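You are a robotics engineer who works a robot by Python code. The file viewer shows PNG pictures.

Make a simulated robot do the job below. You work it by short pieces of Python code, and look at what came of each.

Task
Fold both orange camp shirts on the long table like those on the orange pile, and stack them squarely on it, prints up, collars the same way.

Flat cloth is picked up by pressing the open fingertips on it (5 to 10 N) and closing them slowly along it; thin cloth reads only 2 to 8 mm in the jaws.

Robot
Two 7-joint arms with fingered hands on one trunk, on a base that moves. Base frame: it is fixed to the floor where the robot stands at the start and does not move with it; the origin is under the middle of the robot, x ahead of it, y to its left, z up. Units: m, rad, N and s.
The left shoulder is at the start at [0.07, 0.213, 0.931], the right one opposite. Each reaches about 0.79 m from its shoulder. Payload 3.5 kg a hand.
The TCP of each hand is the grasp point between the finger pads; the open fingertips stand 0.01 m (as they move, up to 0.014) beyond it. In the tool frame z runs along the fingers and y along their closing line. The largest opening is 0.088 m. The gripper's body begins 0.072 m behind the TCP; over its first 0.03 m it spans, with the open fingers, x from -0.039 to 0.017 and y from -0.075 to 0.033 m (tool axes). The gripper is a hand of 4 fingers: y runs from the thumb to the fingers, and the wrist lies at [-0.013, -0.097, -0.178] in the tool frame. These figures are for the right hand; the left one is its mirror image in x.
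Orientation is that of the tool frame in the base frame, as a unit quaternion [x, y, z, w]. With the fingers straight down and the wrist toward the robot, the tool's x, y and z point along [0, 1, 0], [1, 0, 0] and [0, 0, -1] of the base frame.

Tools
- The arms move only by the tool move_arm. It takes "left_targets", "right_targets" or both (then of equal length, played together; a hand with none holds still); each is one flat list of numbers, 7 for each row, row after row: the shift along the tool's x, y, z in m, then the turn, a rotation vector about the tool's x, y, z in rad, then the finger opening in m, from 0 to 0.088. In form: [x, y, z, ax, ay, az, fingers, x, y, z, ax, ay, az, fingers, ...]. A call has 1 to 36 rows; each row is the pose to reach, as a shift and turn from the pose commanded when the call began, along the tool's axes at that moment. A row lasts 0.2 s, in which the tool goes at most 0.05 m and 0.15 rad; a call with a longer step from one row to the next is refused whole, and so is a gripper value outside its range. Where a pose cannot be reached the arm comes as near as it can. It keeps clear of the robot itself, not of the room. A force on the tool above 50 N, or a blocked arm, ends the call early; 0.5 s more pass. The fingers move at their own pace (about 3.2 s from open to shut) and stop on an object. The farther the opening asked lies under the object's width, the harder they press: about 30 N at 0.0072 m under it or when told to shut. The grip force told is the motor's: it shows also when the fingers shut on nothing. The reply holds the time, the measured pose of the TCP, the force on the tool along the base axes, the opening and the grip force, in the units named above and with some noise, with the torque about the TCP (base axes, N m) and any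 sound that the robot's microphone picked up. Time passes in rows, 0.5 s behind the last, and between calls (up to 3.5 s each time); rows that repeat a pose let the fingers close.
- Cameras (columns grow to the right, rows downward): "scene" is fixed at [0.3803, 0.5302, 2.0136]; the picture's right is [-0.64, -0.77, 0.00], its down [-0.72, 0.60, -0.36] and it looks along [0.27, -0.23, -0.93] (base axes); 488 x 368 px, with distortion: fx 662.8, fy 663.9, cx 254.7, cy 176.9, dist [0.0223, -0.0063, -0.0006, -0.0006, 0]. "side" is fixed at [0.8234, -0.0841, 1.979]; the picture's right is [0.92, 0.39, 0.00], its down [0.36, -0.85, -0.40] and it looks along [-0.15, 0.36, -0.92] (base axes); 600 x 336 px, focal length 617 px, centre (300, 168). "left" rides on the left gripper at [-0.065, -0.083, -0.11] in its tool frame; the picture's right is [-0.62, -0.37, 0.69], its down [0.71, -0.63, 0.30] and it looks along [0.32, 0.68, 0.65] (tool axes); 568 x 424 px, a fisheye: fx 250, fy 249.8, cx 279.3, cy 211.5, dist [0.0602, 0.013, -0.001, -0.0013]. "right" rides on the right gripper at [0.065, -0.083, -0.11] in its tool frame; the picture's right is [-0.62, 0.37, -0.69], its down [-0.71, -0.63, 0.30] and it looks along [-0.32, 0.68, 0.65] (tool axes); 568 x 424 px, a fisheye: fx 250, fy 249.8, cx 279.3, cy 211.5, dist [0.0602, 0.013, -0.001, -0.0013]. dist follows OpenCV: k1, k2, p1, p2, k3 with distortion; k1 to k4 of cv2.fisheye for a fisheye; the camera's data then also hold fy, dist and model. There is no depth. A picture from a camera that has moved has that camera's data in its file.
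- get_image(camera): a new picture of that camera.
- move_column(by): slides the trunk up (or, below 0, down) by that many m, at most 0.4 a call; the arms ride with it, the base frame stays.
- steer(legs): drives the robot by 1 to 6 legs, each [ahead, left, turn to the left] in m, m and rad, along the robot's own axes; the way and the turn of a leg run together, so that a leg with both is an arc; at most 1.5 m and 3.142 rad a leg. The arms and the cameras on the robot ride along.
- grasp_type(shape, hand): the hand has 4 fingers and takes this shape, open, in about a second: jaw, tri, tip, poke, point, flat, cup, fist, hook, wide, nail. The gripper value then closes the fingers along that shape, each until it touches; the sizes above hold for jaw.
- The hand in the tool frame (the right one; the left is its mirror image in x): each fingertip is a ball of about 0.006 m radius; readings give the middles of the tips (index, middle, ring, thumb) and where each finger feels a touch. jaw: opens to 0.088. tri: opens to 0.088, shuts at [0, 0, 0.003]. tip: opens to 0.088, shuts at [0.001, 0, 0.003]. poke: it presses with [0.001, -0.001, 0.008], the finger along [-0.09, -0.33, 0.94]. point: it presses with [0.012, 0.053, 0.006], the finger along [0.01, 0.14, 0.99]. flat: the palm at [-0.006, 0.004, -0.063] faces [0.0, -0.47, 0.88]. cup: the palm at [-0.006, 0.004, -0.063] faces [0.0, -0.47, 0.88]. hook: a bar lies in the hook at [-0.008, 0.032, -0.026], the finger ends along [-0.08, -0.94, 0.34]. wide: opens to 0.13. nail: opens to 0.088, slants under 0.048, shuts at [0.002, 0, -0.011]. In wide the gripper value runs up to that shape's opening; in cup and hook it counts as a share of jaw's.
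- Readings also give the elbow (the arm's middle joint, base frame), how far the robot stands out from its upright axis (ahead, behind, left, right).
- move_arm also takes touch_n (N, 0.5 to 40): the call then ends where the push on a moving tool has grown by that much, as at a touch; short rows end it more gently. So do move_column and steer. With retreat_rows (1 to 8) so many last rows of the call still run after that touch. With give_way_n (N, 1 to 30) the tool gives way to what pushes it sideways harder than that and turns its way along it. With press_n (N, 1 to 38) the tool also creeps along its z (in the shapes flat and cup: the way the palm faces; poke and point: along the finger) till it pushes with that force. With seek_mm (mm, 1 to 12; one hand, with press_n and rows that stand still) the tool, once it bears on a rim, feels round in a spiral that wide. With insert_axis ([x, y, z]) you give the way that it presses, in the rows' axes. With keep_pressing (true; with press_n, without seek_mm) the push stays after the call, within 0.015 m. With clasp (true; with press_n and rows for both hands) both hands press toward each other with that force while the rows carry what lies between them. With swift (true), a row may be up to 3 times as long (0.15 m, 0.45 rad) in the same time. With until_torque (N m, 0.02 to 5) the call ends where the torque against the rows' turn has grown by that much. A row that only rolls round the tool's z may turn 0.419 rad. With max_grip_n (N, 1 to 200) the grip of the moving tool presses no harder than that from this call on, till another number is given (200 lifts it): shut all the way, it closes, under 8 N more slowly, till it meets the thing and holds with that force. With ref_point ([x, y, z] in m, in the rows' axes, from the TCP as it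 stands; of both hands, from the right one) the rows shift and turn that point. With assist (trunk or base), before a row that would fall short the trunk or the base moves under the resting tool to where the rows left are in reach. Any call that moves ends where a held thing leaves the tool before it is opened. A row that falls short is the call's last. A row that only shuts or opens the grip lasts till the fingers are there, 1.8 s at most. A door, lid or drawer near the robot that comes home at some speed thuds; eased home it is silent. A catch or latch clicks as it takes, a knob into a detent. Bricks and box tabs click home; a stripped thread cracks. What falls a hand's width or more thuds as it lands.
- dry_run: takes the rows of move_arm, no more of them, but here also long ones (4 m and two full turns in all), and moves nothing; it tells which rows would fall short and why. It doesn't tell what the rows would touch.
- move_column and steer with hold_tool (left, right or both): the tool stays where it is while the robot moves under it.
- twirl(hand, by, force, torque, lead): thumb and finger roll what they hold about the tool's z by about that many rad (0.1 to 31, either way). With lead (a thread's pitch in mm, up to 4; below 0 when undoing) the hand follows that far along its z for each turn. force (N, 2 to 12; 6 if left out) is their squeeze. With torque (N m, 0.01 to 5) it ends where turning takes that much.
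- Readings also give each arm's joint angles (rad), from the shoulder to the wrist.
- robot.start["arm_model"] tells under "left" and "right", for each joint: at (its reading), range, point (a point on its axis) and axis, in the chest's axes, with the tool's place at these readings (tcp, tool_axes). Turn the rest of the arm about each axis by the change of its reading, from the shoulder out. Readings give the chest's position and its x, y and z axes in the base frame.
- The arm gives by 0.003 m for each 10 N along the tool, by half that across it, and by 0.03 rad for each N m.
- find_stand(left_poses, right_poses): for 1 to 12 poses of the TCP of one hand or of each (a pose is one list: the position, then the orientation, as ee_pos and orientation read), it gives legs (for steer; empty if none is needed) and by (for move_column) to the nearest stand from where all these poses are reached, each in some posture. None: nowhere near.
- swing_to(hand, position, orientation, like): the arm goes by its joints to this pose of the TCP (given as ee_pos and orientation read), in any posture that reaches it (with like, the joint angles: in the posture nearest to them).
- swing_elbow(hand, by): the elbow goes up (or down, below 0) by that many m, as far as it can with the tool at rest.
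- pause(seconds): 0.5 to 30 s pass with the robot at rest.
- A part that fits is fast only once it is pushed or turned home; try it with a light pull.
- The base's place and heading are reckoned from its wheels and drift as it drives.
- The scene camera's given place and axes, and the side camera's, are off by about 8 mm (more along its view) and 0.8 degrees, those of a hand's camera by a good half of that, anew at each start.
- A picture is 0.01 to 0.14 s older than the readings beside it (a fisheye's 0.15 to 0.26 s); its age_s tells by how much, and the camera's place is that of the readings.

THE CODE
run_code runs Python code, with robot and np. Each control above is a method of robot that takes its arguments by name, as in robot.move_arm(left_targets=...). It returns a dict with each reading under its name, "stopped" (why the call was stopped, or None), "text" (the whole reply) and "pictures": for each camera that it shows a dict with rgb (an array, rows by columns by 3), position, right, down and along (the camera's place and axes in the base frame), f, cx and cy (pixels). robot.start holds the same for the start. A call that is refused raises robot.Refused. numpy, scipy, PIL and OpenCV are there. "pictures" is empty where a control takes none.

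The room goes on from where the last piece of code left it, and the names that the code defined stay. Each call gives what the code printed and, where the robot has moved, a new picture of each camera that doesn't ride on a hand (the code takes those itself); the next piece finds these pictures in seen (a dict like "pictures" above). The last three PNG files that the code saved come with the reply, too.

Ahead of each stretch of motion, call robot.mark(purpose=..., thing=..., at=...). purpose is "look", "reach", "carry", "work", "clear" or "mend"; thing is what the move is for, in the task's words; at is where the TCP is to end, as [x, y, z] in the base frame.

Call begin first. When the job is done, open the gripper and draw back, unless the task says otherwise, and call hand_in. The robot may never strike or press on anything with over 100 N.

Request:
begin()

```text
The code runs in /workdir/runs/start0.
time: 0.0
left_ee_pos: [0.3667, 0.4278, 1.0169]
left_orientation: [0.708, 0.706, -0.002, 0.002]
left_force: [0.0, 0.0, 0.0]
left_ft_torque: [0.0, 0.0, 0.0]
left_grip_width: 0.0876
left_gripper_force: 0.0
left_shape: jaw
left_fingertips: [[-0.0047, 0.049, 0.0024], [0.0096, 0.0506, 0.0033], [0.0232, 0.0494, -0.0002], [0.0007, -0.0498, 0.0013]]
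left_joint angles: [2.85, -0.08, -1.408, 1.71, -1.374, -0.609, -0.068]
left_elbow: [0.1588, 0.218, 1.214]
right_ee_pos: [0.5043, 0.0347, 1.0729]
right_orientation: [0.707, 0.707, -0.004, -0.003]
right_force: [0.0, 0.0, 0.0]
right_ft_torque: [0.0, 0.0, 0.0]
right_grip_width: 0.0876
right_gripper_force: 0.1
right_shape: jaw
right_fingertips: [[0.0047, 0.0494, 0.0016], [-0.0093, 0.0495, 0.0033], [-0.0233, 0.0502, 0.0001], [0.0002, -0.0497, 0.0007]]
right_joint angles: [2.787, -0.274, 0.773, 0.962, 1.049, -0.986, -0.298]
right_elbow: [0.186, -0.1131, 1.185]
trunk travel left (down, up): [-0.494, 0.346]
robot x, y, heading: [0.0028, -0.0029, -0.001]
stands out: [0.57, 0.26, 0.48, 0.28]
chest position: [0.002, 0.0013, 0.9313]
chest axes: [[1.0, 0.0, -0.0022], [0.0, 1.0, -0.0014], [0.0022, 0.0014, 1.0]]
at 0 s; pictures: scene, side
```

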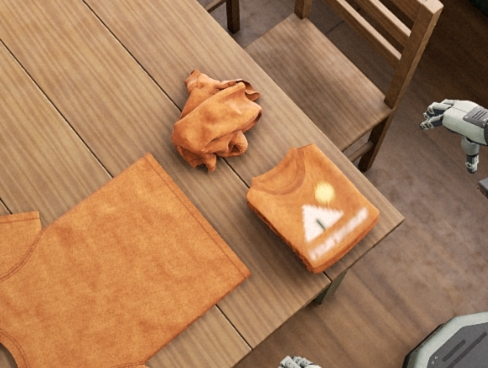

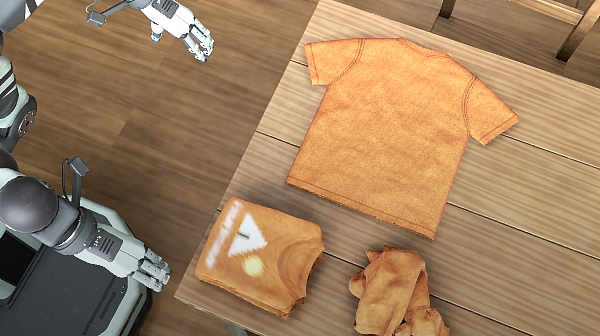

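```python
import numpy as np, cv2
from PIL import Image
s=robot.start
print(s.keys())
for k,v in s['pictures'].items():
    print(k,{a:(b if a!='rgb' else b.shape) for a,b in v.items()})
print(s['arm_model'])
def save(img,name,sc=2):
    im=Image.fromarray(np.asarray(img).astype(np.uint8))
    im=im.resize((int(im.width*sc),int(im.height*sc)),Image.LANCZOS); im.save(name)
save(s['pictures']['scene']['rgb'],'scene.png',2.5)
save(s['pictures']['side']['rgb'],'side.png',2.5)
L=robot.get_image(camera='left');R=robot.get_image(camera='right')
print(L.keys())
```

```text
dict_keys(['stopped', 'text', 'time', 'left_ee_pos', 'left_orientation', 'left_force', 'left_ft_torque', 'left_grip_width', 'left_gripper_force', 'left_shape', 'left_fingertips', 'left_joint angles', 'left_elbow', 'right_ee_pos', 'right_orientation', 'right_force', 'right_ft_torque', 'right_grip_width', 'right_gripper_force', 'right_shape', 'right_fingertips', 'right_joint angles', 'right_elbow', 'trunk travel left (down, up)', 'robot x, y, heading', 'stands out', 'chest position', 'chest axes', 'pictures', 'arm_model'])
scene {'position': array([0.3803, 0.5302, 2.0136]), 'right': array([-0.6413, -0.7673,  0.    ]), 'down': array([-0.7165,  0.5988, -0.3578]), 'along': array([ 0.2746, -0.2294, -0.9338]), 'f': 662.8, 'cx': 254.7, 'cy': 176.9, 'fy': 663.9, 'dist': array([ 0.0223, -0.0063, -0.0006, -0.0006,  0.    ]), 'model': 'radial', 'age_s': 0.058, 'rgb': (368, 488, 3)}
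right {'position': array([0.4235, 0.0998, 1.1835]), 'right': array([ 0.3754, -0.6178,  0.6909]), 'down': array([-0.6337, -0.7151, -0.2953]), 'along': array([ 0.6765, -0.3269, -0.6599]), 'f': 250.0, 'cx': 279.3, 'cy': 211.5, 'fy': 249.8, 'dist': array([ 0.0602,  0.013 , -0.001 , -0.0013]), 'model': 'fisheye', 'age_s': 0.175, 'rgb': (424, 568, 3)}
left {'position': array([0.2835, 0.3632, 1.1269]), 'right': array([-0.3712, -0.6223, -0.6892]), 'down': array([-0.6266,  0.7156, -0.3088]), 'along': array([ 0.6853,  0.3172, -0.6555]), 'f': 250.0, 'cx': 279.3, 'cy': 211.5, 'fy': 249.8, 'dist': array([ 0.0602,  0.013 , -0.001 , -0.0013]), 'model': 'fisheye', 'age_s': 0.242, 'rgb': (424, 568, 3)}
side {'position': array([ 0.8234, -0.0841,  1.979 ]), 'right': array([0.9204, 0.391 , 0.    ]), 'down': array([ 0.359 , -0.8451, -0.3961]), 'along': array([-0.1549,  0.3646, -0.9182]), 'f': 617.0, 'cx': 300.0, 'cy': 168.0, 'age_s': 0.099, 'rgb': (336, 600, 3)}
{'left': {'at': [2.85082, -0.08046, -1.40778, 1.7106, -1.3741, -0.60842, -0.06754], 'range': [[-1.15192, 2.96706], [-0.40143, 2.56563], [-2.56563, 2.56563], [0.03491, 2.51327], [-1.46608, 1.46608], [-2.00713, 2.00713], [-3.00197, 3.00197]], 'point': [[0.068, 0.1441, 0.0005], [0.068, 0.2115, 0.0006], [0.0931, 0.2043, 0.0852], [0.1568, 0.2158, 0.2835], [0.196, 0.4358, 0.2883], [0.2648, 0.4383, 0.2661], [0.2981, 0.4381, 0.2223]], 'axis': [[0.0, -1.0, -0.0014], [-0.9586, -0.0004, 0.2846], [-0.2837, 0.0818, -0.9554], [-0.9422, 0.1614, 0.2936], [0.3057, 0.056, 0.9505], [0.0498, -0.9978, 0.0428], [-0.6055, 0.0039, 0.7959]], 'slides': [False, False, False, False, False, False, False], 'tcp': [0.3624, 0.425, 0.0887], 'tool_axes': [[0.004, 1.0, -0.0019], [1.0, -0.004, 0.0046], [0.0046, -0.0019, -1.0]]}, 'right': {'at': [2.78747, -0.27454, 0.77283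, 0.96255, 1.04859, -0.98629, -0.29863], 'range': [[-1.15192, 2.96706], [-0.40143, 2.56563], [-2.56563, 2.56563], [0.03491, 2.51327], [-1.46608, 1.46608], [-2.00713, 2.00713], [-3.00197, 3.00197]], 'point': [[0.068, -0.1467, 0.0001], [0.068, -0.2142, 0.0], [0.0973, -0.1904, 0.08], [0.1834, -0.1152, 0.2545], [0.3337, 0.0366, 0.3204], [0.4037, 0.0189, 0.3228], [0.4365, 0.0189, 0.2786]], 'axis': [[0.0, -1.0, -0.0014], [0.9387, 0.0005, -0.3448], [0.3318, 0.2698, 0.9039], [-0.7222, 0.6891, 0.0595], [0.0745, 0.163, -0.9838], [-0.2358, -0.9557, -0.1762], [0.5967, 0.0007, -0.8025]], 'slides': [False, False, False, False, False, False, False], 'tcp': [0.4995, 0.0316, 0.1443], 'tool_axes': [[-0.0003, 1.0, 0.0007], [1.0, 0.0003, -0.0064], [-0.0064, 0.0007, -1.0]]}}
dict_keys(['stopped', 'text', 'taken', 'pictures'])
at 0 s; pictures: scene.png, side.png
```

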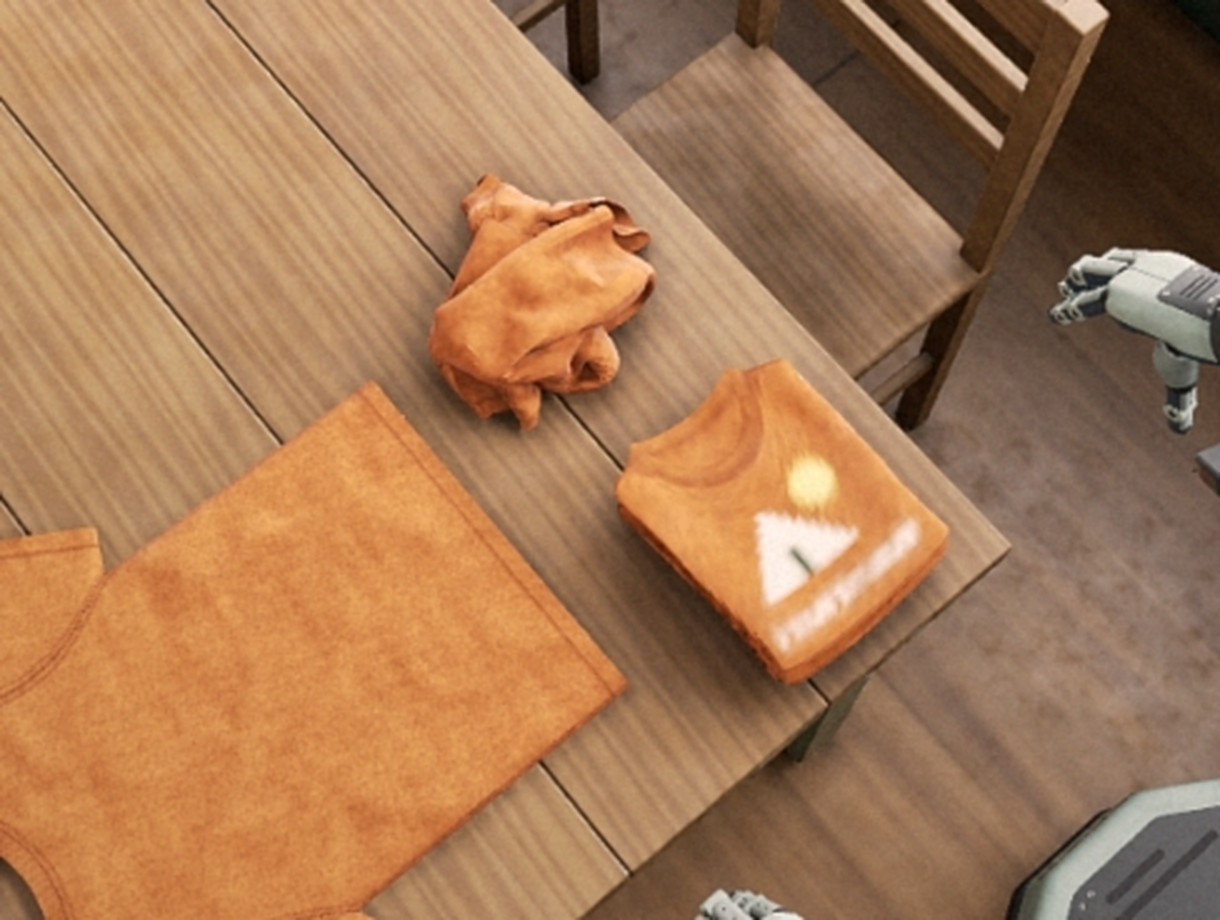

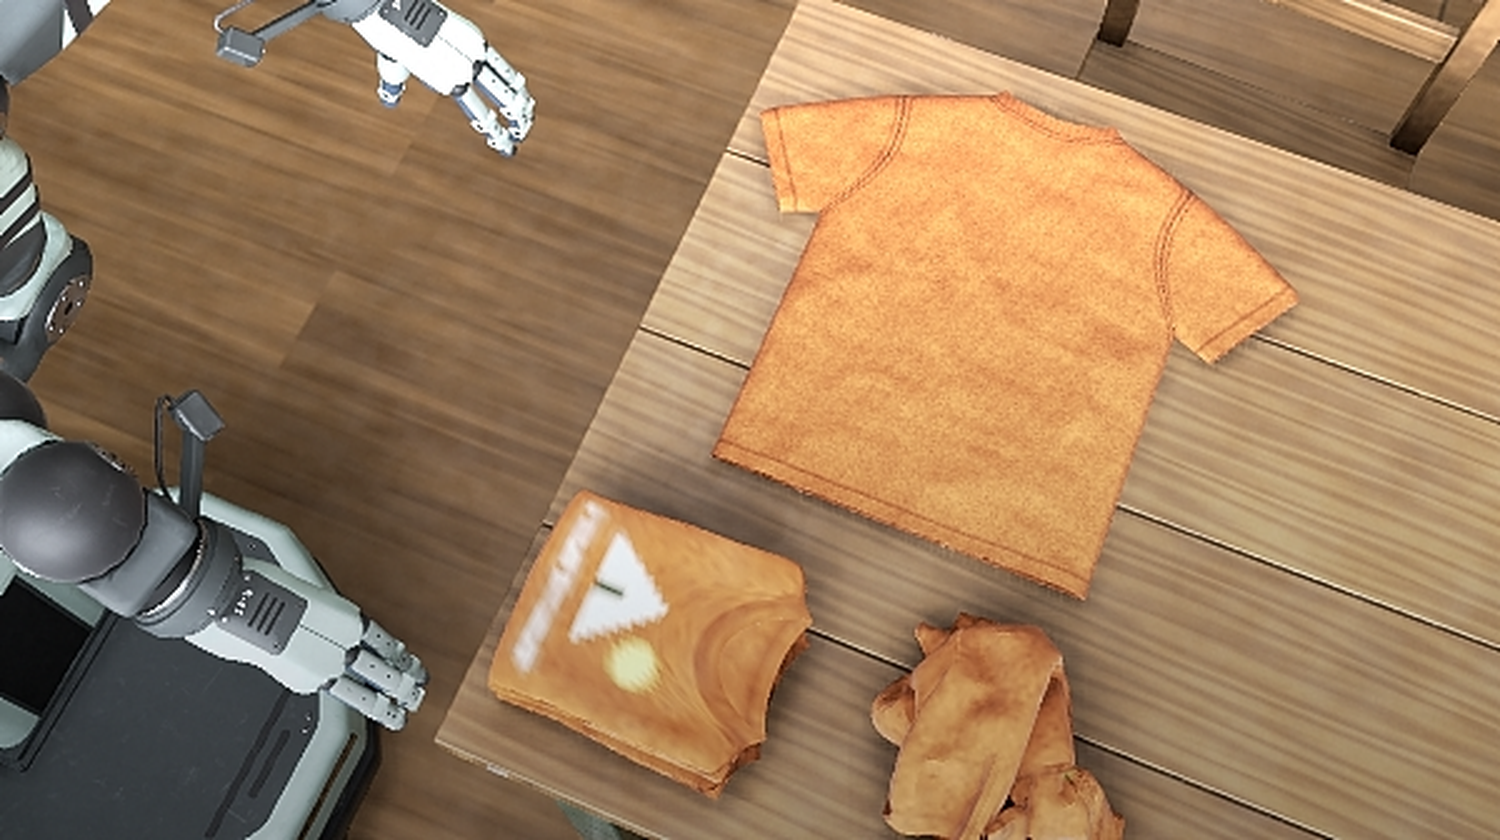

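```python
save(L['pictures']['left']['rgb'],'l.png',2);save(R['pictures']['right']['rgb'],'r.png',2)
def ray(c,u,v):
    K=np.array([[c['f'],0,c['cx']],[0,c.get('fy',c['f']),c['cy']],[0,0,1]])
    p=np.array([[[u,v]]],float)
    m=c.get('model')
    if m=='fisheye': q=cv2.fisheye.undistortPoints(p,K,np.array(c['dist'],float))[0,0]
    elif m=='radial': q=cv2.undistortPoints(p,K,np.array(c['dist'],float))[0,0]
    else: q=np.array([(u-c['cx'])/c['f'],(v-c['cy'])/c['f']])
    d=q[0]*np.array(c['right'])+q[1]*np.array(c['down'])+np.array(c['along'])
    return np.array(c['position']),d/np.linalg.norm(d)
def onz(c,u,v,z):
    o,d=ray(c,u,v); return o+d*(z-o[2])/d[2]
def tri(*rs):
    A=np.zeros((3,3));b=np.zeros(3)
    for o,d in rs:
        M=np.eye(3)-np.outer(d,d);A+=M;b+=M@o
    p=np.linalg.solve(A,b)
    return p,[float(np.linalg.norm((np.eye(3)-np.outer(d,d))@(p-o))) for o,d in rs]
def proj(c,P):
    P=np.atleast_2d(np.array(P,float))-np.array(c['position'])
    Q=np.stack([P@np.array(c['right']),P@np.array(c['down']),P@np.array(c['along'])],1)
    K=np.array([[c['f'],0,c['cx']],[0,c.get('fy',c['f']),c['cy']],[0,0,1]])
    m=c.get('model')
    if m=='fisheye':
        r=np.hypot(Q[:,0],Q[:,1]);th=np.arctan2(r,Q[:,2]);k=c['dist']
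        td=th*(1+k[0]*th**2+k[1]*th**4+k[2]*th**6+k[3]*th**8)
        x=Q[:,0]/np.maximum(r,1e-9)*td;y=Q[:,1]/np.maximum(r,1e-9)*td
    else:
        x=Q[:,0]/Q[:,2];y=Q[:,1]/Q[:,2]
        if m=='radial':
            k1,k2,p1,p2,k3=c['dist'];r2=x*x+y*y;f=1+k1*r2+k2*r2*r2+k3*r2**3
            x,y=x*f+2*p1*x*y+p2*(r2+2*x*x),y*f+p1*(r2+2*y*y)+2*p2*x*y
    return np.stack([x*K[0,0]+K[0,2],y*K[1,1]+K[1,2]],1)
SC=s['pictures']['scene'];SD=s['pictures']['side']
def px(u,v,sc=2.5): return ((u+.5)/sc-.5,(v+.5)/sc-.5)
pairs={'tablecorner':((1011,547),(436,741)),'hemnear':((627,686),(712,456)),'hemfar':((373,381),(1086,599)),'armpitfar':((104,574),(1172,336)),'sleeve':((96,528),(1209,363)),'seam1':((632,873),(640,327)),'seam2':((830,702),(545,524)),'sun':((811,482),(632,665)),'tenttop':((757,512),(668,609))}
for k,(a,b) in pairs.items():
    p,e=tri(ray(SC,*px(*a)),ray(SD,*px(*b)));print(k,p.round(4),np.round(e,4))
```

```text
tablecorner [0.4936 0.0495 0.7517] [0.001 0.001]
hemnear [0.6007 0.3563 0.762 ] [0.0002 0.0002]
hemfar [0.9298 0.3565 0.7667] [0.0031 0.0031]
armpitfar [0.9269 0.6127 0.773 ] [0.0003 0.0003]
sleeve [0.9624 0.5975 0.7758] [0.0012 0.0012]
seam1 [0.4923 0.4431 0.7625] [0.0009 0.0009]
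seam2 [0.4939 0.2456 0.7577] [0.0019 0.0019]
sun [0.6229 0.154  0.8148] [0.0001 0.0001]
tenttop [0.6305 0.2038 0.8205] [0.0006 0.0006]
at 0 s; pictures: l.png, r.png
```

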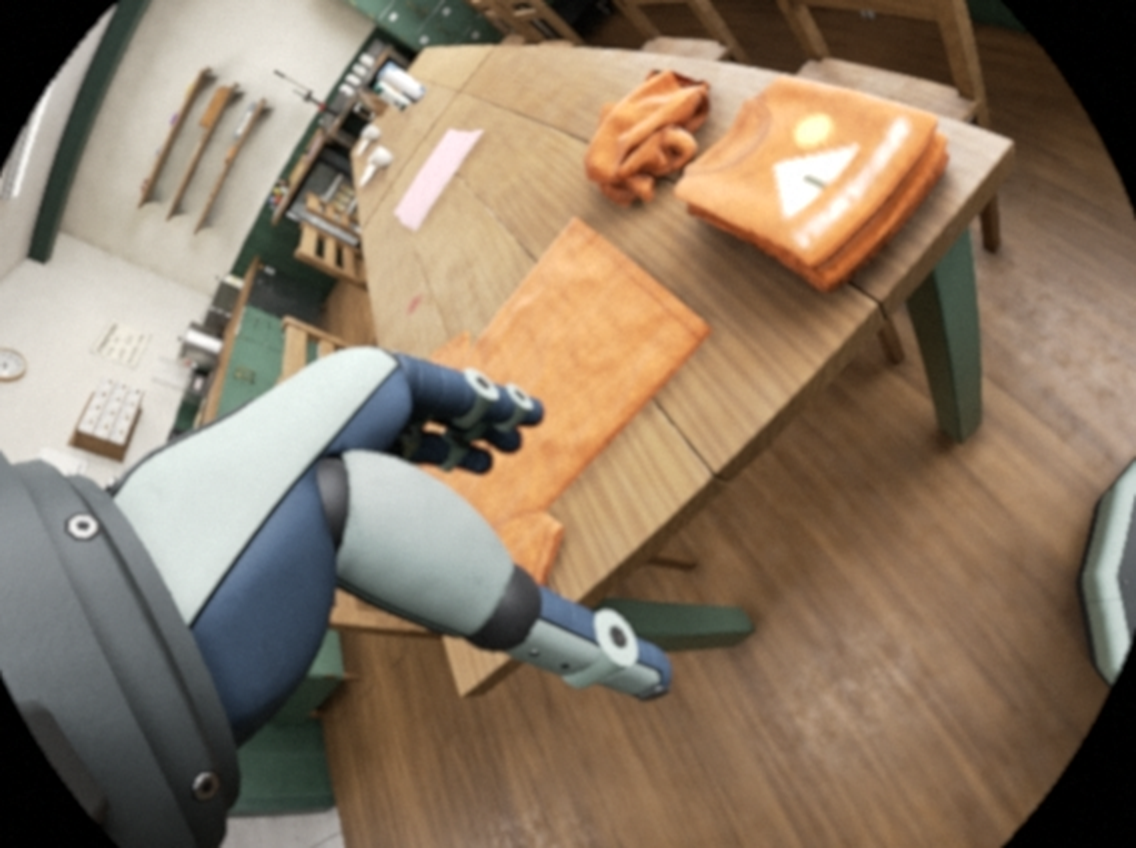

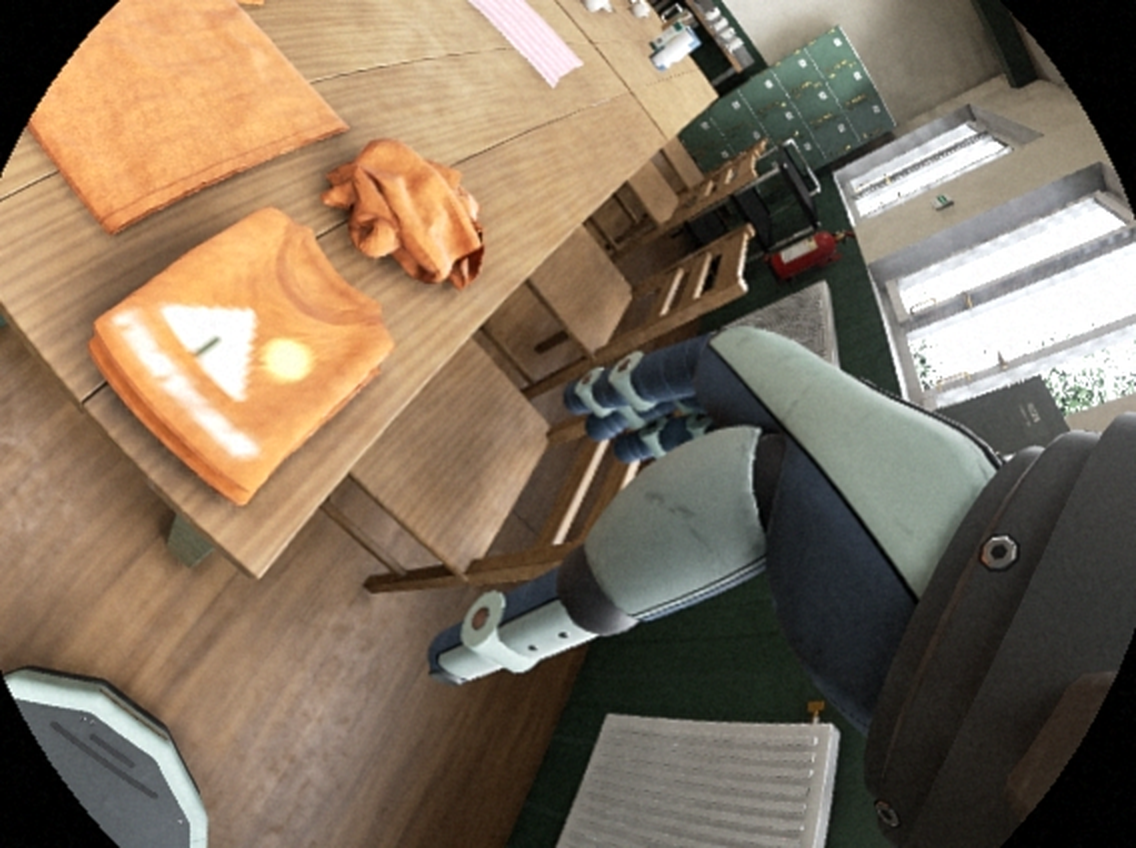

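```python
LC=L['pictures']['left'];RC=R['pictures']['right']
pts={'tablecorner':[(1011,547),(436,741),(1013,141),(257,578)],
'hemnear':[(627,686),(712,456),(711,329),(113,233)],
'hemfar':[(373,381),(1086,599),(577,218),(349,129)],
'seam2':[(830,702),(545,524),(882,304),(82,403)],
'seam1':[(632,873),(640,327),(719,477),None],
'sun':[(811,482),(632,665),(813,130),(287,360)]}
cams=[SC,SD,LC,RC];scs=[2.5,2.5,2,2]
for k,v in pts.items():
    rs=[ray(c,*px(*p,sc)) for c,p,sc in zip(cams,v,scs) if p]
    p,e=tri(*rs);print(k,p.round(4),np.round(e,4))
    if len(rs)==4:
        p,e=tri(*rs[2:]);print('   hands',p.round(4),np.round(e,4))
    for r in rs:
        o,d=r;print('     ',(o+d*(0.755-o[2])/d[2]).round(3),end='')
    print()
def top(c,z=0.755,x0=0.40,x1=1.25,y0=-0.05,y1=0.92,res=0.001,grid=True):
    # image: up = +x, left = +y
    xs=np.arange(x1,x0,-res);ys=np.arange(y1,y0,-res)
    X,Y=np.meshgrid(xs,ys,indexing='ij')
    P=np.stack([X.ravel(),Y.ravel(),np.full(X.size,z)],1)
    uv=proj(c,P).reshape(X.shape+(2,)).astype(np.float32)
    im=cv2.remap(np.ascontiguousarray(c['rgb']).astype(np.uint8),uv[...,0],uv[...,1],cv2.INTER_CUBIC)
    if grid:
        ov=im.copy()
        for x in np.arange(np.ceil(x0*20)/20,x1,0.05):
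            r=int(round((x1-x)/res));cv2.line(ov,(0,r),(im.shape[1],r),(0,255,255),1)
        for y in np.arange(np.ceil(y0*20)/20,y1,0.05):
            r=int(round((y1-y)/res));cv2.line(ov,(r,0),(r,im.shape[0]),(0,255,255),1)
        im=cv2.addWeighted(ov,0.25,im,0.75,0)
        for x in np.arange(np.ceil(x0*20)/20,x1,0.05):
            r=int(round((x1-x)/res));cv2.putText(im,'%.2f'%x,(0,r+4),0,0.4,(255,255,255),1)
        for y in np.arange(np.ceil(y0*20)/20,y1,0.05):
            r=int(round((y1-y)/res));cv2.putText(im,'%.2f'%y,(r-14,12),0,0.4,(255,255,255),1)
    return im
save(top(SC),'t1.png',1);save(top(SD),'t2.png',1)
```

```text
tablecorner [0.4919 0.0476 0.747 ] [0.0015 0.0032 0.0025 0.0016]
   hands [0.4912 0.0455 0.7449] [0.0006 0.0006]
      [0.493 0.05  0.755]      [0.495 0.05  0.755]      [0.485 0.054 0.755]      [0.49  0.047 0.755]
hemnear [0.601  0.355  0.7539] [0.0013 0.0042 0.0005 0.0038]
   hands [0.6033 0.3539 0.7498] [0.0011 0.0011]
      [0.602 0.355 0.755]      [0.599 0.359 0.755]      [0.6   0.355 0.755]      [0.6   0.35  0.755]
hemfar [0.9323 0.3561 0.7511] [0.0035 0.0077 0.0035 0.0029]
   hands [0.9264 0.353  0.7526] [0.0001 0.0001]
      [0.932 0.353 0.755]      [0.933 0.363 0.755]      [0.922 0.353 0.755]      [0.923 0.352 0.755]
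seam2 [0.4915 0.2443 0.7465] [0.0029 0.0054 0.0032 0.0019]
   hands [0.4907 0.2428 0.7436] [0.0009 0.0009]
      [0.493 0.244 0.755]      [0.495 0.247 0.755]      [0.484 0.246 0.755]      [0.49  0.24  0.755]
seam1 [0.4899 0.4439 0.7509] [0.0034 0.0044 0.0041]
      [0.492 0.442 0.755]      [0.491 0.447 0.755]      [0.484 0.441 0.755]
sun [0.6221 0.1526 0.8067] [0.0025 0.0031 0.0018 0.0016]
   hands [0.6225 0.1512 0.8043] [0.0002 0.0002]
      [0.635 0.135 0.755]      [0.613 0.166 0.755]      [0.674 0.119 0.755]      [0.649 0.158 0.755]
at 0 s; pictures: t1.png, t2.png
```

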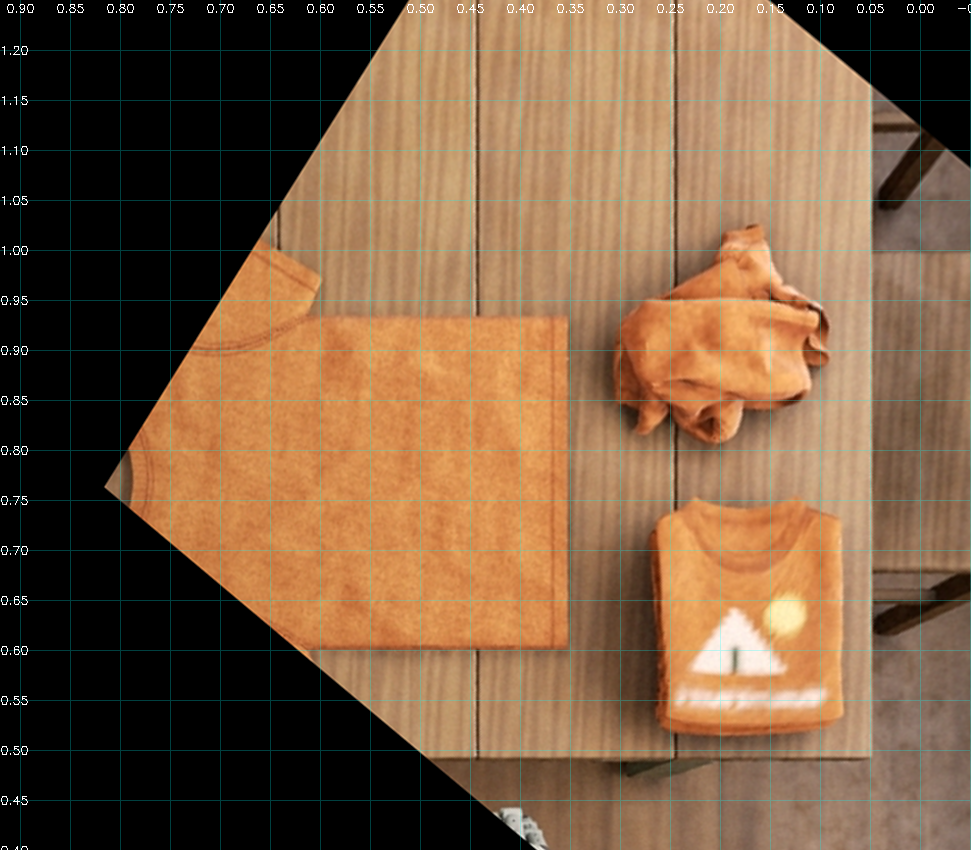

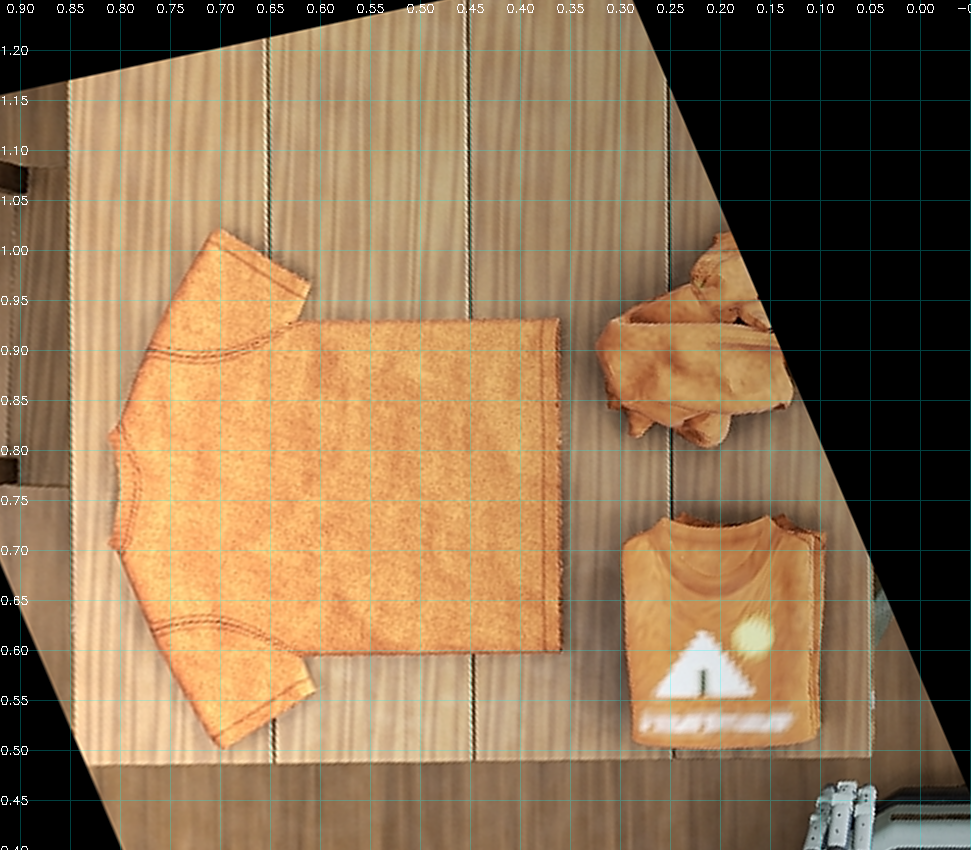

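```python
def crop(c,u0,v0,u1,v1,sc):
    im=Image.fromarray(np.asarray(c['rgb']).astype(np.uint8)[v0:v1,u0:u1]);return np.asarray(im.resize((int(im.width*sc),int(im.height*sc)),Image.BICUBIC))
def avg(cam,n=6):
    ps=[robot.get_image(camera=cam)['pictures'][cam] for _ in range(n)]
    c=dict(ps[-1]);c['rgb']=np.mean([p['rgb'].astype(float) for p in ps],0).round().astype(np.uint8);return c
SC=avg('scene');SD=avg('side');LC=avg('left');RC=avg('right')
save(crop(SC,160,55,400,290,5),'a.png',1)
save(np.hstack([crop(LC,280,20,490,160,4)]),'b.png',1.4)
save(crop(RC,30,55,260,265,5),'c.png',1)
```

```text
at 0 s; pictures: a.png, b.png, c.png
```

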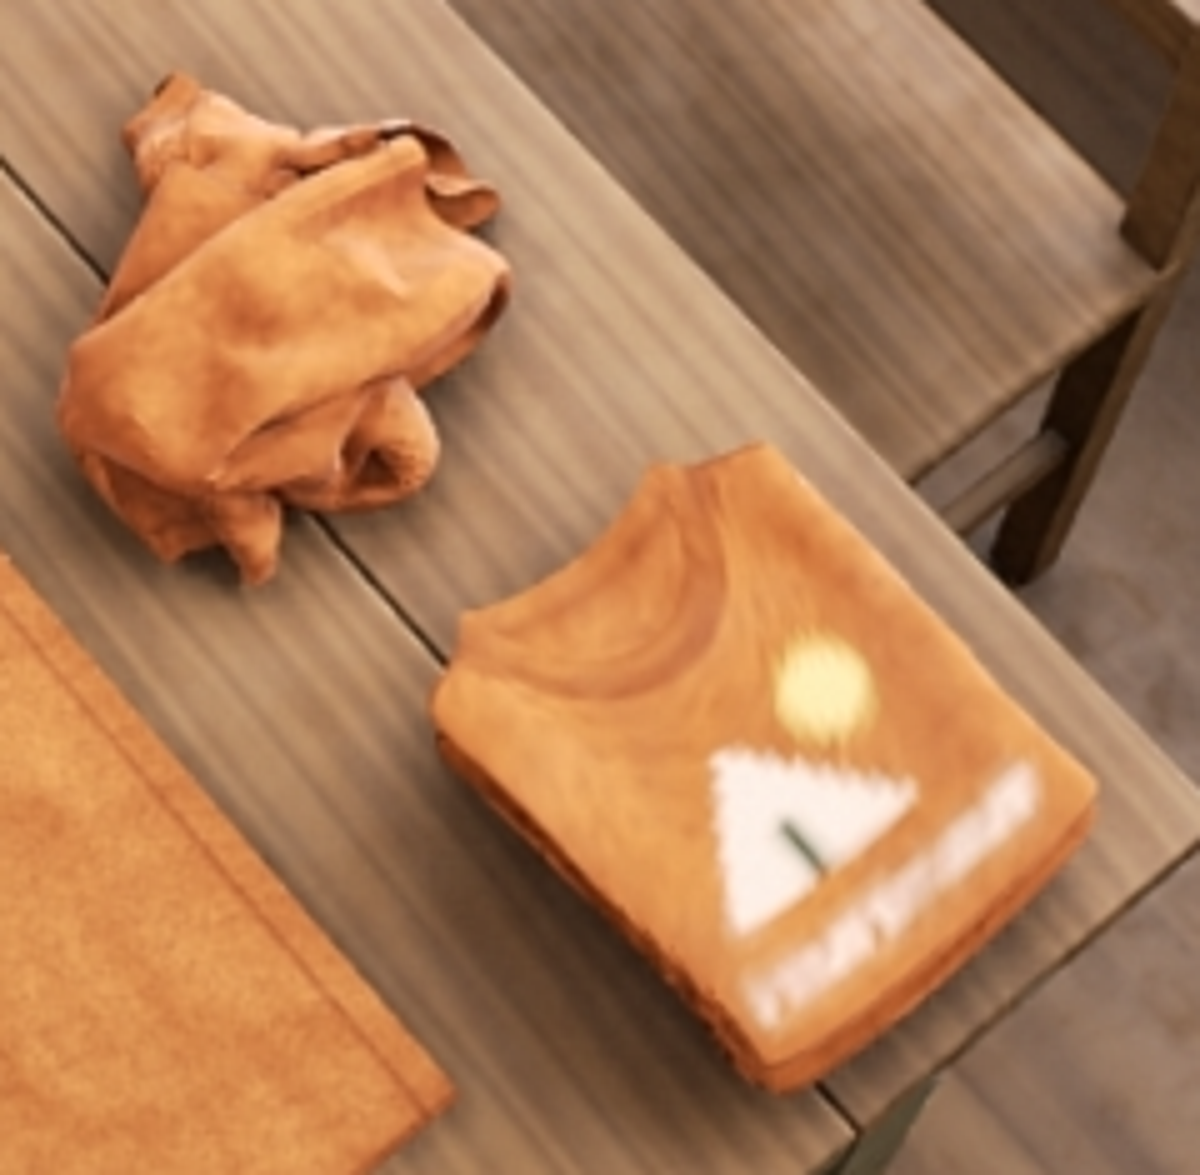

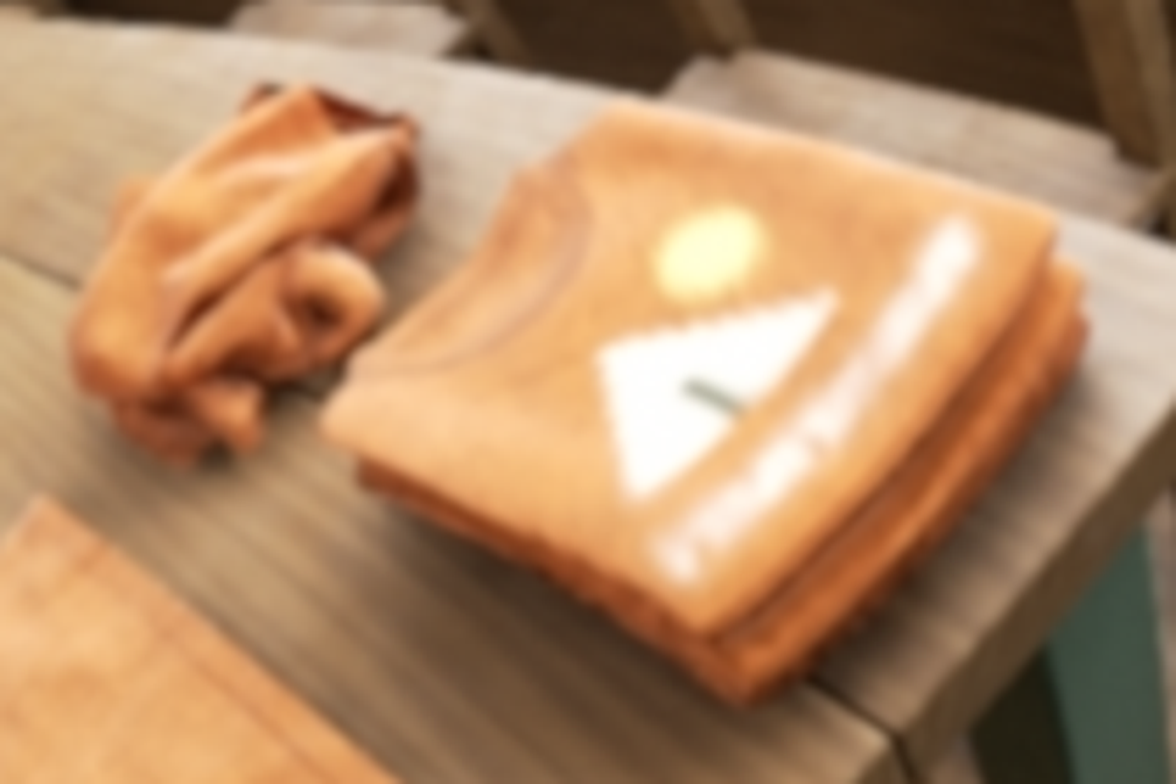

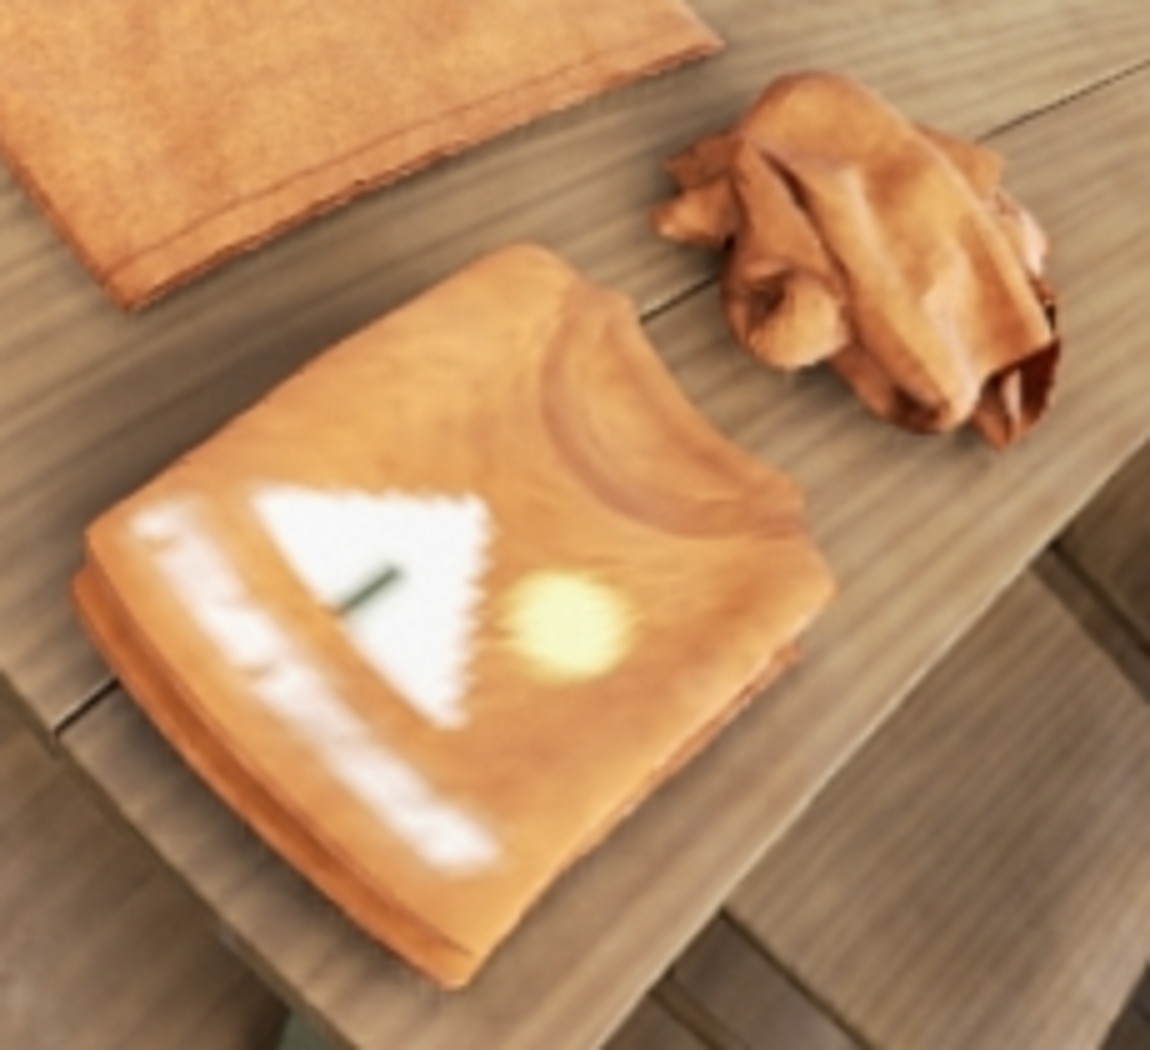

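```python
save(np.hstack([top(SC,0.803,0.45,0.8,0.0,0.35,0.0007),top(SD,0.803,0.45,0.8,0.0,0.35,0.0007),top(RC,0.803,0.45,0.8,0.0,0.35,0.0007)]),'a.png',1)
save(np.hstack([top(SC,0.25,-0.1,0.8,-0.45,0.45,0.0018),top(SD,0.25,-0.1,0.8,-0.45,0.45,0.0018),top(RC,0.25,-0.1,0.8,-0.45,0.45,0.0018)]),'b.png',1)
for uv in [(960,440),(750,630),(660,600),(940,290)]:
    print(onz(LC,*px(*uv,2),0).round(3))
print(onz(RC,*px(190,565,2),0).round(3), onz(SC,*px(800,760),0).round(3))
from scipy.spatial.transform import Rotation as Rot
AM=s['arm_model']
def fk(side,q):
    m=AM[side];Rr=np.eye(3);t=np.zeros(3);pts=[]
    for i in range(7):
        a=np.array(m['axis'][i]);a=a/np.linalg.norm(a);p=np.array(m['point'][i])
        pts.append(Rr@p+t)
        Ri=Rot.from_rotvec(a*(q[i]-m['at'][i])).as_matrix()
        t=Rr@(p-Ri@p)+t;Rr=Rr@Ri
    return Rr@np.array(m['tcp'])+t,Rr@np.array(m['tool_axes']).T,np.array(pts)
for side in ('left','right'):
    p,Rm,pts=fk(side,AM[side]['at']);print(p,Rm.round(2));print(np.linalg.norm(np.diff(pts,axis=0),axis=1))
    p,Rm,pts=fk(side,[0,0,0,0,0,0,0]);print('zero',p.round(3),Rm.round(2),pts.round(3))
help(robot)
```

```text
[0.536 0.145 0.   ]
[0.54  0.759 0.   ]
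[0.745 0.918 0.   ]
[ 0.798 -0.101  0.   ]
[0.532 0.081 0.   ] [0.531 0.148 0.   ]
[0.3624 0.425  0.0887] [[ 0.  1.  0.]
 [ 1. -0. -0.]
 [-0.  0. -1.]]
[0.06740007 0.08853818 0.20859729 0.22351662 0.07233623 0.05502154]
zero [ 0.04   0.2   -0.789] [[-0.   0.8 -0.6]
 [ 1.   0.   0. ]
 [ 0.  -0.6 -0.8]] [[ 0.068  0.144  0.   ]
 [ 0.068  0.212  0.001]
 [ 0.068  0.212 -0.088]
 [ 0.04   0.212 -0.295]
 [ 0.069  0.212 -0.516]
 [ 0.069  0.212 -0.589]
 [ 0.069  0.212 -0.644]]
[0.4995 0.0316 0.1443] [[-0.    1.   -0.01]
 [ 1.    0.    0.  ]
 [ 0.   -0.01 -1.  ]]
[0.06750007 0.08845863 0.20861088 0.22355344 0.07224299 0.05504071]
zero [ 0.04  -0.201 -0.789] [[-0.   0.8 -0.6]
 [ 1.   0.   0. ]
 [ 0.  -0.6 -0.8]] [[ 0.068 -0.147  0.   ]
 [ 0.068 -0.214  0.   ]
 [ 0.068 -0.214 -0.088]
 [ 0.04  -0.214 -0.295]
 [ 0.069 -0.214 -0.517]
 [ 0.069 -0.213 -0.589]
 [ 0.069 -0.213 -0.644]]
Help on Robot in module __main__ object:

class Robot(builtins.object)
 |  Methods defined here:
 |
 |  __copy__ lambda self, *memo
 |
 |  __deepcopy__ lambda self, *memo
 |
 |  __getattr__(self, name)
 |
 |  __init__(self)
 |      Initialize self.  See help(type(self)) for accurate signature.
 |
 |  ----------------------------------------------------------------------
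 |  Data descriptors defined here:
 |
 |  __dict__
 |      dictionary for instance variables
 |
 |  __weakref__
 |      list of weak references to the object
 |
 |  ----------------------------------------------------------------------
 |  Data and other attributes defined here:
 |
 |  Refused = <class '__main__.Refused'>
at 0 s; pictures: a.png, b.png
```

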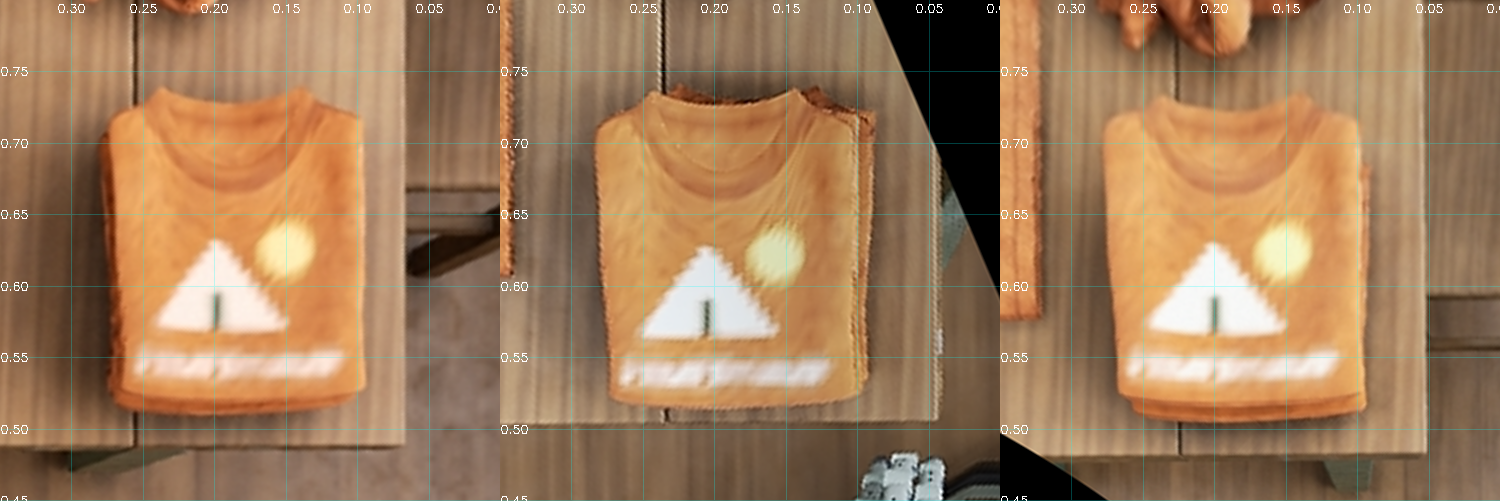

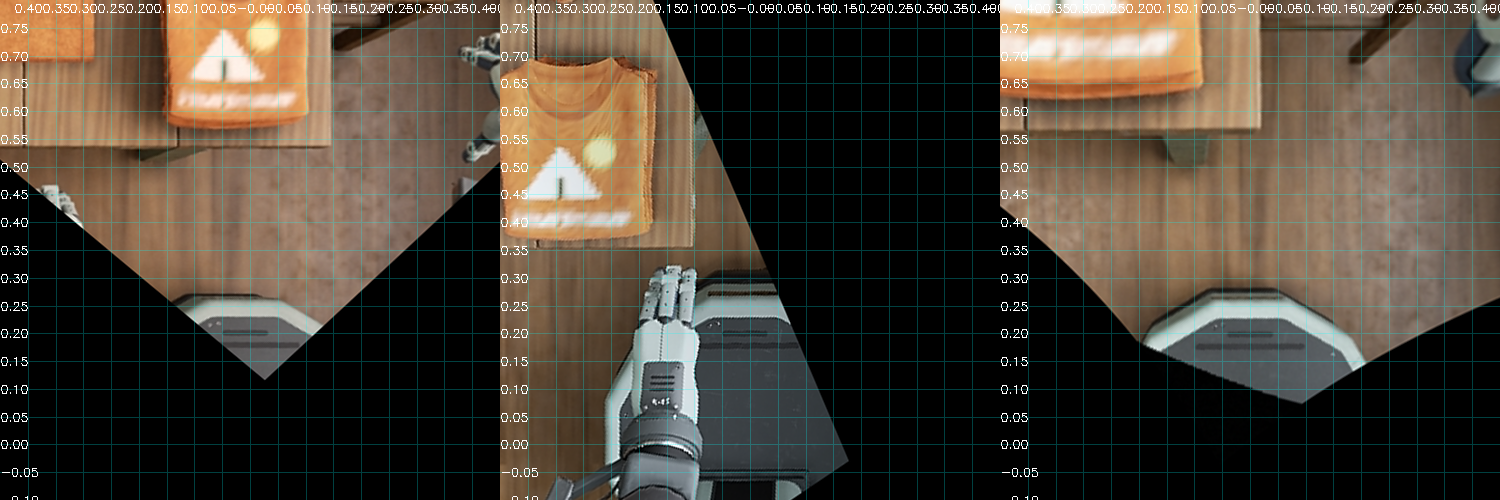

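```python
from scipy.optimize import least_squares
def Rtool(yaw=0,pitch=0,roll=0):
    # degrees. yaw about base z; pitch>0: fingers point ahead (toward tool y); roll about the closing axis
    R0=np.array([[0,1,0],[1,0,0],[0,0,-1.]]).T
    return Rot.from_euler('z',yaw,degrees=True).as_matrix()@R0@Rot.from_euler('y',roll,degrees=True).as_matrix()@Rot.from_euler('x',-pitch,degrees=True).as_matrix()
print(Rtool(0,30,0).round(2),Rtool(0,0,30).round(2))
def _rot(a,t):
    K=np.array([[0,-a[2],a[1]],[a[2],0,-a[0]],[-a[1],a[0],0]]);return np.eye(3)+np.sin(t)*K+(1-np.cos(t))*K@K
AMn={k:dict(ax=np.array(m['axis'])/np.linalg.norm(m['axis'],axis=1)[:,None],pt=np.array(m['point']),at=np.array(m['at']),rg=np.array(m['range']),tcp=np.array(m['tcp']),R=Rot.from_matrix(np.array(m['tool_axes']).T).as_matrix()) for k,m in AM.items()}
def fkj(side,q):
    m=AMn[side];Rr=np.eye(3);t=np.zeros(3);P=[];A=[]
    for i in range(7):
        a=m['ax'][i];p=m['pt'][i];P.append(Rr@p+t);A.append(Rr@a)
        Ri=_rot(a,q[i]-m['at'][i]);t=Rr@(p-Ri@p)+t;Rr=Rr@Ri
    p=Rr@m['tcp']+t;P=np.array(P);A=np.array(A)
    return p,Rr@m['R'],P,np.vstack([np.cross(A,p-P).T,A.T])
def ik(side,p,Rm,stand,q0,it=60,marg=0.05):
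    x,y,h,z=stand;Rb=Rot.from_euler('z',h,degrees=True).as_matrix()
    pl=Rb.T@(np.array(p)-[x,y,z]);Rl=Rb.T@Rm;rg=AMn[side]['rg'];q=np.array(q0,float);lo=rg[:,0]+marg;hi=rg[:,1]-marg
    for _ in range(it):
        pp,RR,P,J=fkj(side,q);e=np.r_[pl-pp,0.3*Rot.from_matrix(Rl@RR.T).as_rotvec()]
        if np.linalg.norm(e)<3e-4:break
        J=J.copy();J[3:]*=0.3
        for k in range(3):
            dq=J.T@np.linalg.solve(J@J.T+4e-4*np.eye(6),e)
            b=((q<=lo+1e-6)&(dq<0))|((q>=hi-1e-6)&(dq>0))
            if not b.any():break
            J[:,b]=0
        q=np.clip(q+dq*min(1,0.4/max(abs(dq).max(),1e-9)),lo,hi)
    return q,np.linalg.norm(e),(P@Rb.T+[x,y,z])
Q0={'left':s['left_joint angles'],'right':s['right_joint angles']}
ZT=0.748
def chain(side,poses,stand,q0=None,verbose=False):
    q=np.array(Q0[side] if q0 is None else q0);out=[]
    for p,Rm in poses:
        q,e,P=ik(side,p,Rm,stand,q);out.append(e)
        if verbose:print(side,np.round(p,3),round(e,4),q.round(2),'elbow',P[3].round(2))
    return np.array(out),q
for stand in [(0.25,0.52,0,0.93),(0.25,0.52,0,1.1),(0.33,0.5,0,1.0),(0.33,0.5,0,1.1),(0.33,0.5,0,1.2)]:
  for yaw in (0,45,90):
    eL,_=chain('left',[([x,0.68,0.76],Rtool(-yaw)) for x in (0.7,0.53,0.7,0.83,0.92,0.99)],stand)
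    eR,_=chain('right',[([x,0.38,0.76],Rtool(yaw)) for x in (0.7,0.615,0.74,0.8,0.915)],stand)
    print(stand,yaw,eL.round(3),eR.round(3))
```

```text
[[ 0.    0.87  0.5 ]
 [ 1.    0.    0.  ]
 [ 0.    0.5  -0.87]] [[ 0.    1.    0.  ]
 [ 0.87  0.    0.5 ]
 [ 0.5   0.   -0.87]]
(0.25, 0.52, 0, 0.93) 0 [0.    0.108 0.    0.    0.    0.   ] [0.    0.033 0.    0.    0.   ]
(0.25, 0.52, 0, 0.93) 45 [0.    0.078 0.    0.    0.    0.02 ] [0.    0.009 0.    0.    0.   ]
(0.25, 0.52, 0, 0.93) 90 [0.    0.016 0.    0.    0.024 0.088] [0.    0.    0.    0.    0.035]
(0.25, 0.52, 0, 1.1) 0 [0.    0.045 0.    0.    0.    0.006] [0. 0. 0. 0. 0.]
(0.25, 0.52, 0, 1.1) 45 [0.    0.022 0.    0.    0.    0.039] [0. 0. 0. 0. 0.]
(0.25, 0.52, 0, 1.1) 90 [0.    0.    0.    0.    0.041 0.101] [0.    0.    0.    0.    0.036]
(0.33, 0.5, 0, 1.0) 0 [0.031 0.164 0.029 0.    0.    0.   ] [0.017 0.08  0.    0.    0.   ]
(0.33, 0.5, 0, 1.0) 45 [0.   0.12 0.   0.   0.   0.  ] [0.    0.068 0.    0.    0.   ]
(0.33, 0.5, 0, 1.0) 90 [0.    0.064 0.    0.    0.    0.043] [0.   0.01 0.   0.   0.  ]
(0.33, 0.5, 0, 1.1) 0 [0.    0.078 0.    0.    0.    0.   ] [0.   0.03 0.   0.   0.  ]
(0.33, 0.5, 0, 1.1) 45 [0.    0.058 0.    0.    0.    0.   ] [0.    0.022 0.    0.    0.   ]
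(0.33, 0.5, 0, 1.1) 90 [0.    0.018 0.    0.    0.    0.038] [0. 0. 0. 0. 0.]
(0.33, 0.5, 0, 1.2) 0 [0. 0. 0. 0. 0. 0.] [0.    0.006 0.    0.    0.   ]
(0.33, 0.5, 0, 1.2) 45 [0.    0.    0.    0.    0.    0.003] [0. 0. 0. 0. 0.]
(0.33, 0.5, 0, 1.2) 90 [0.    0.    0.    0.    0.006 0.062] [0. 0. 0. 0. 0.]
at 0 s; pictures: none, as the robot has not moved
```

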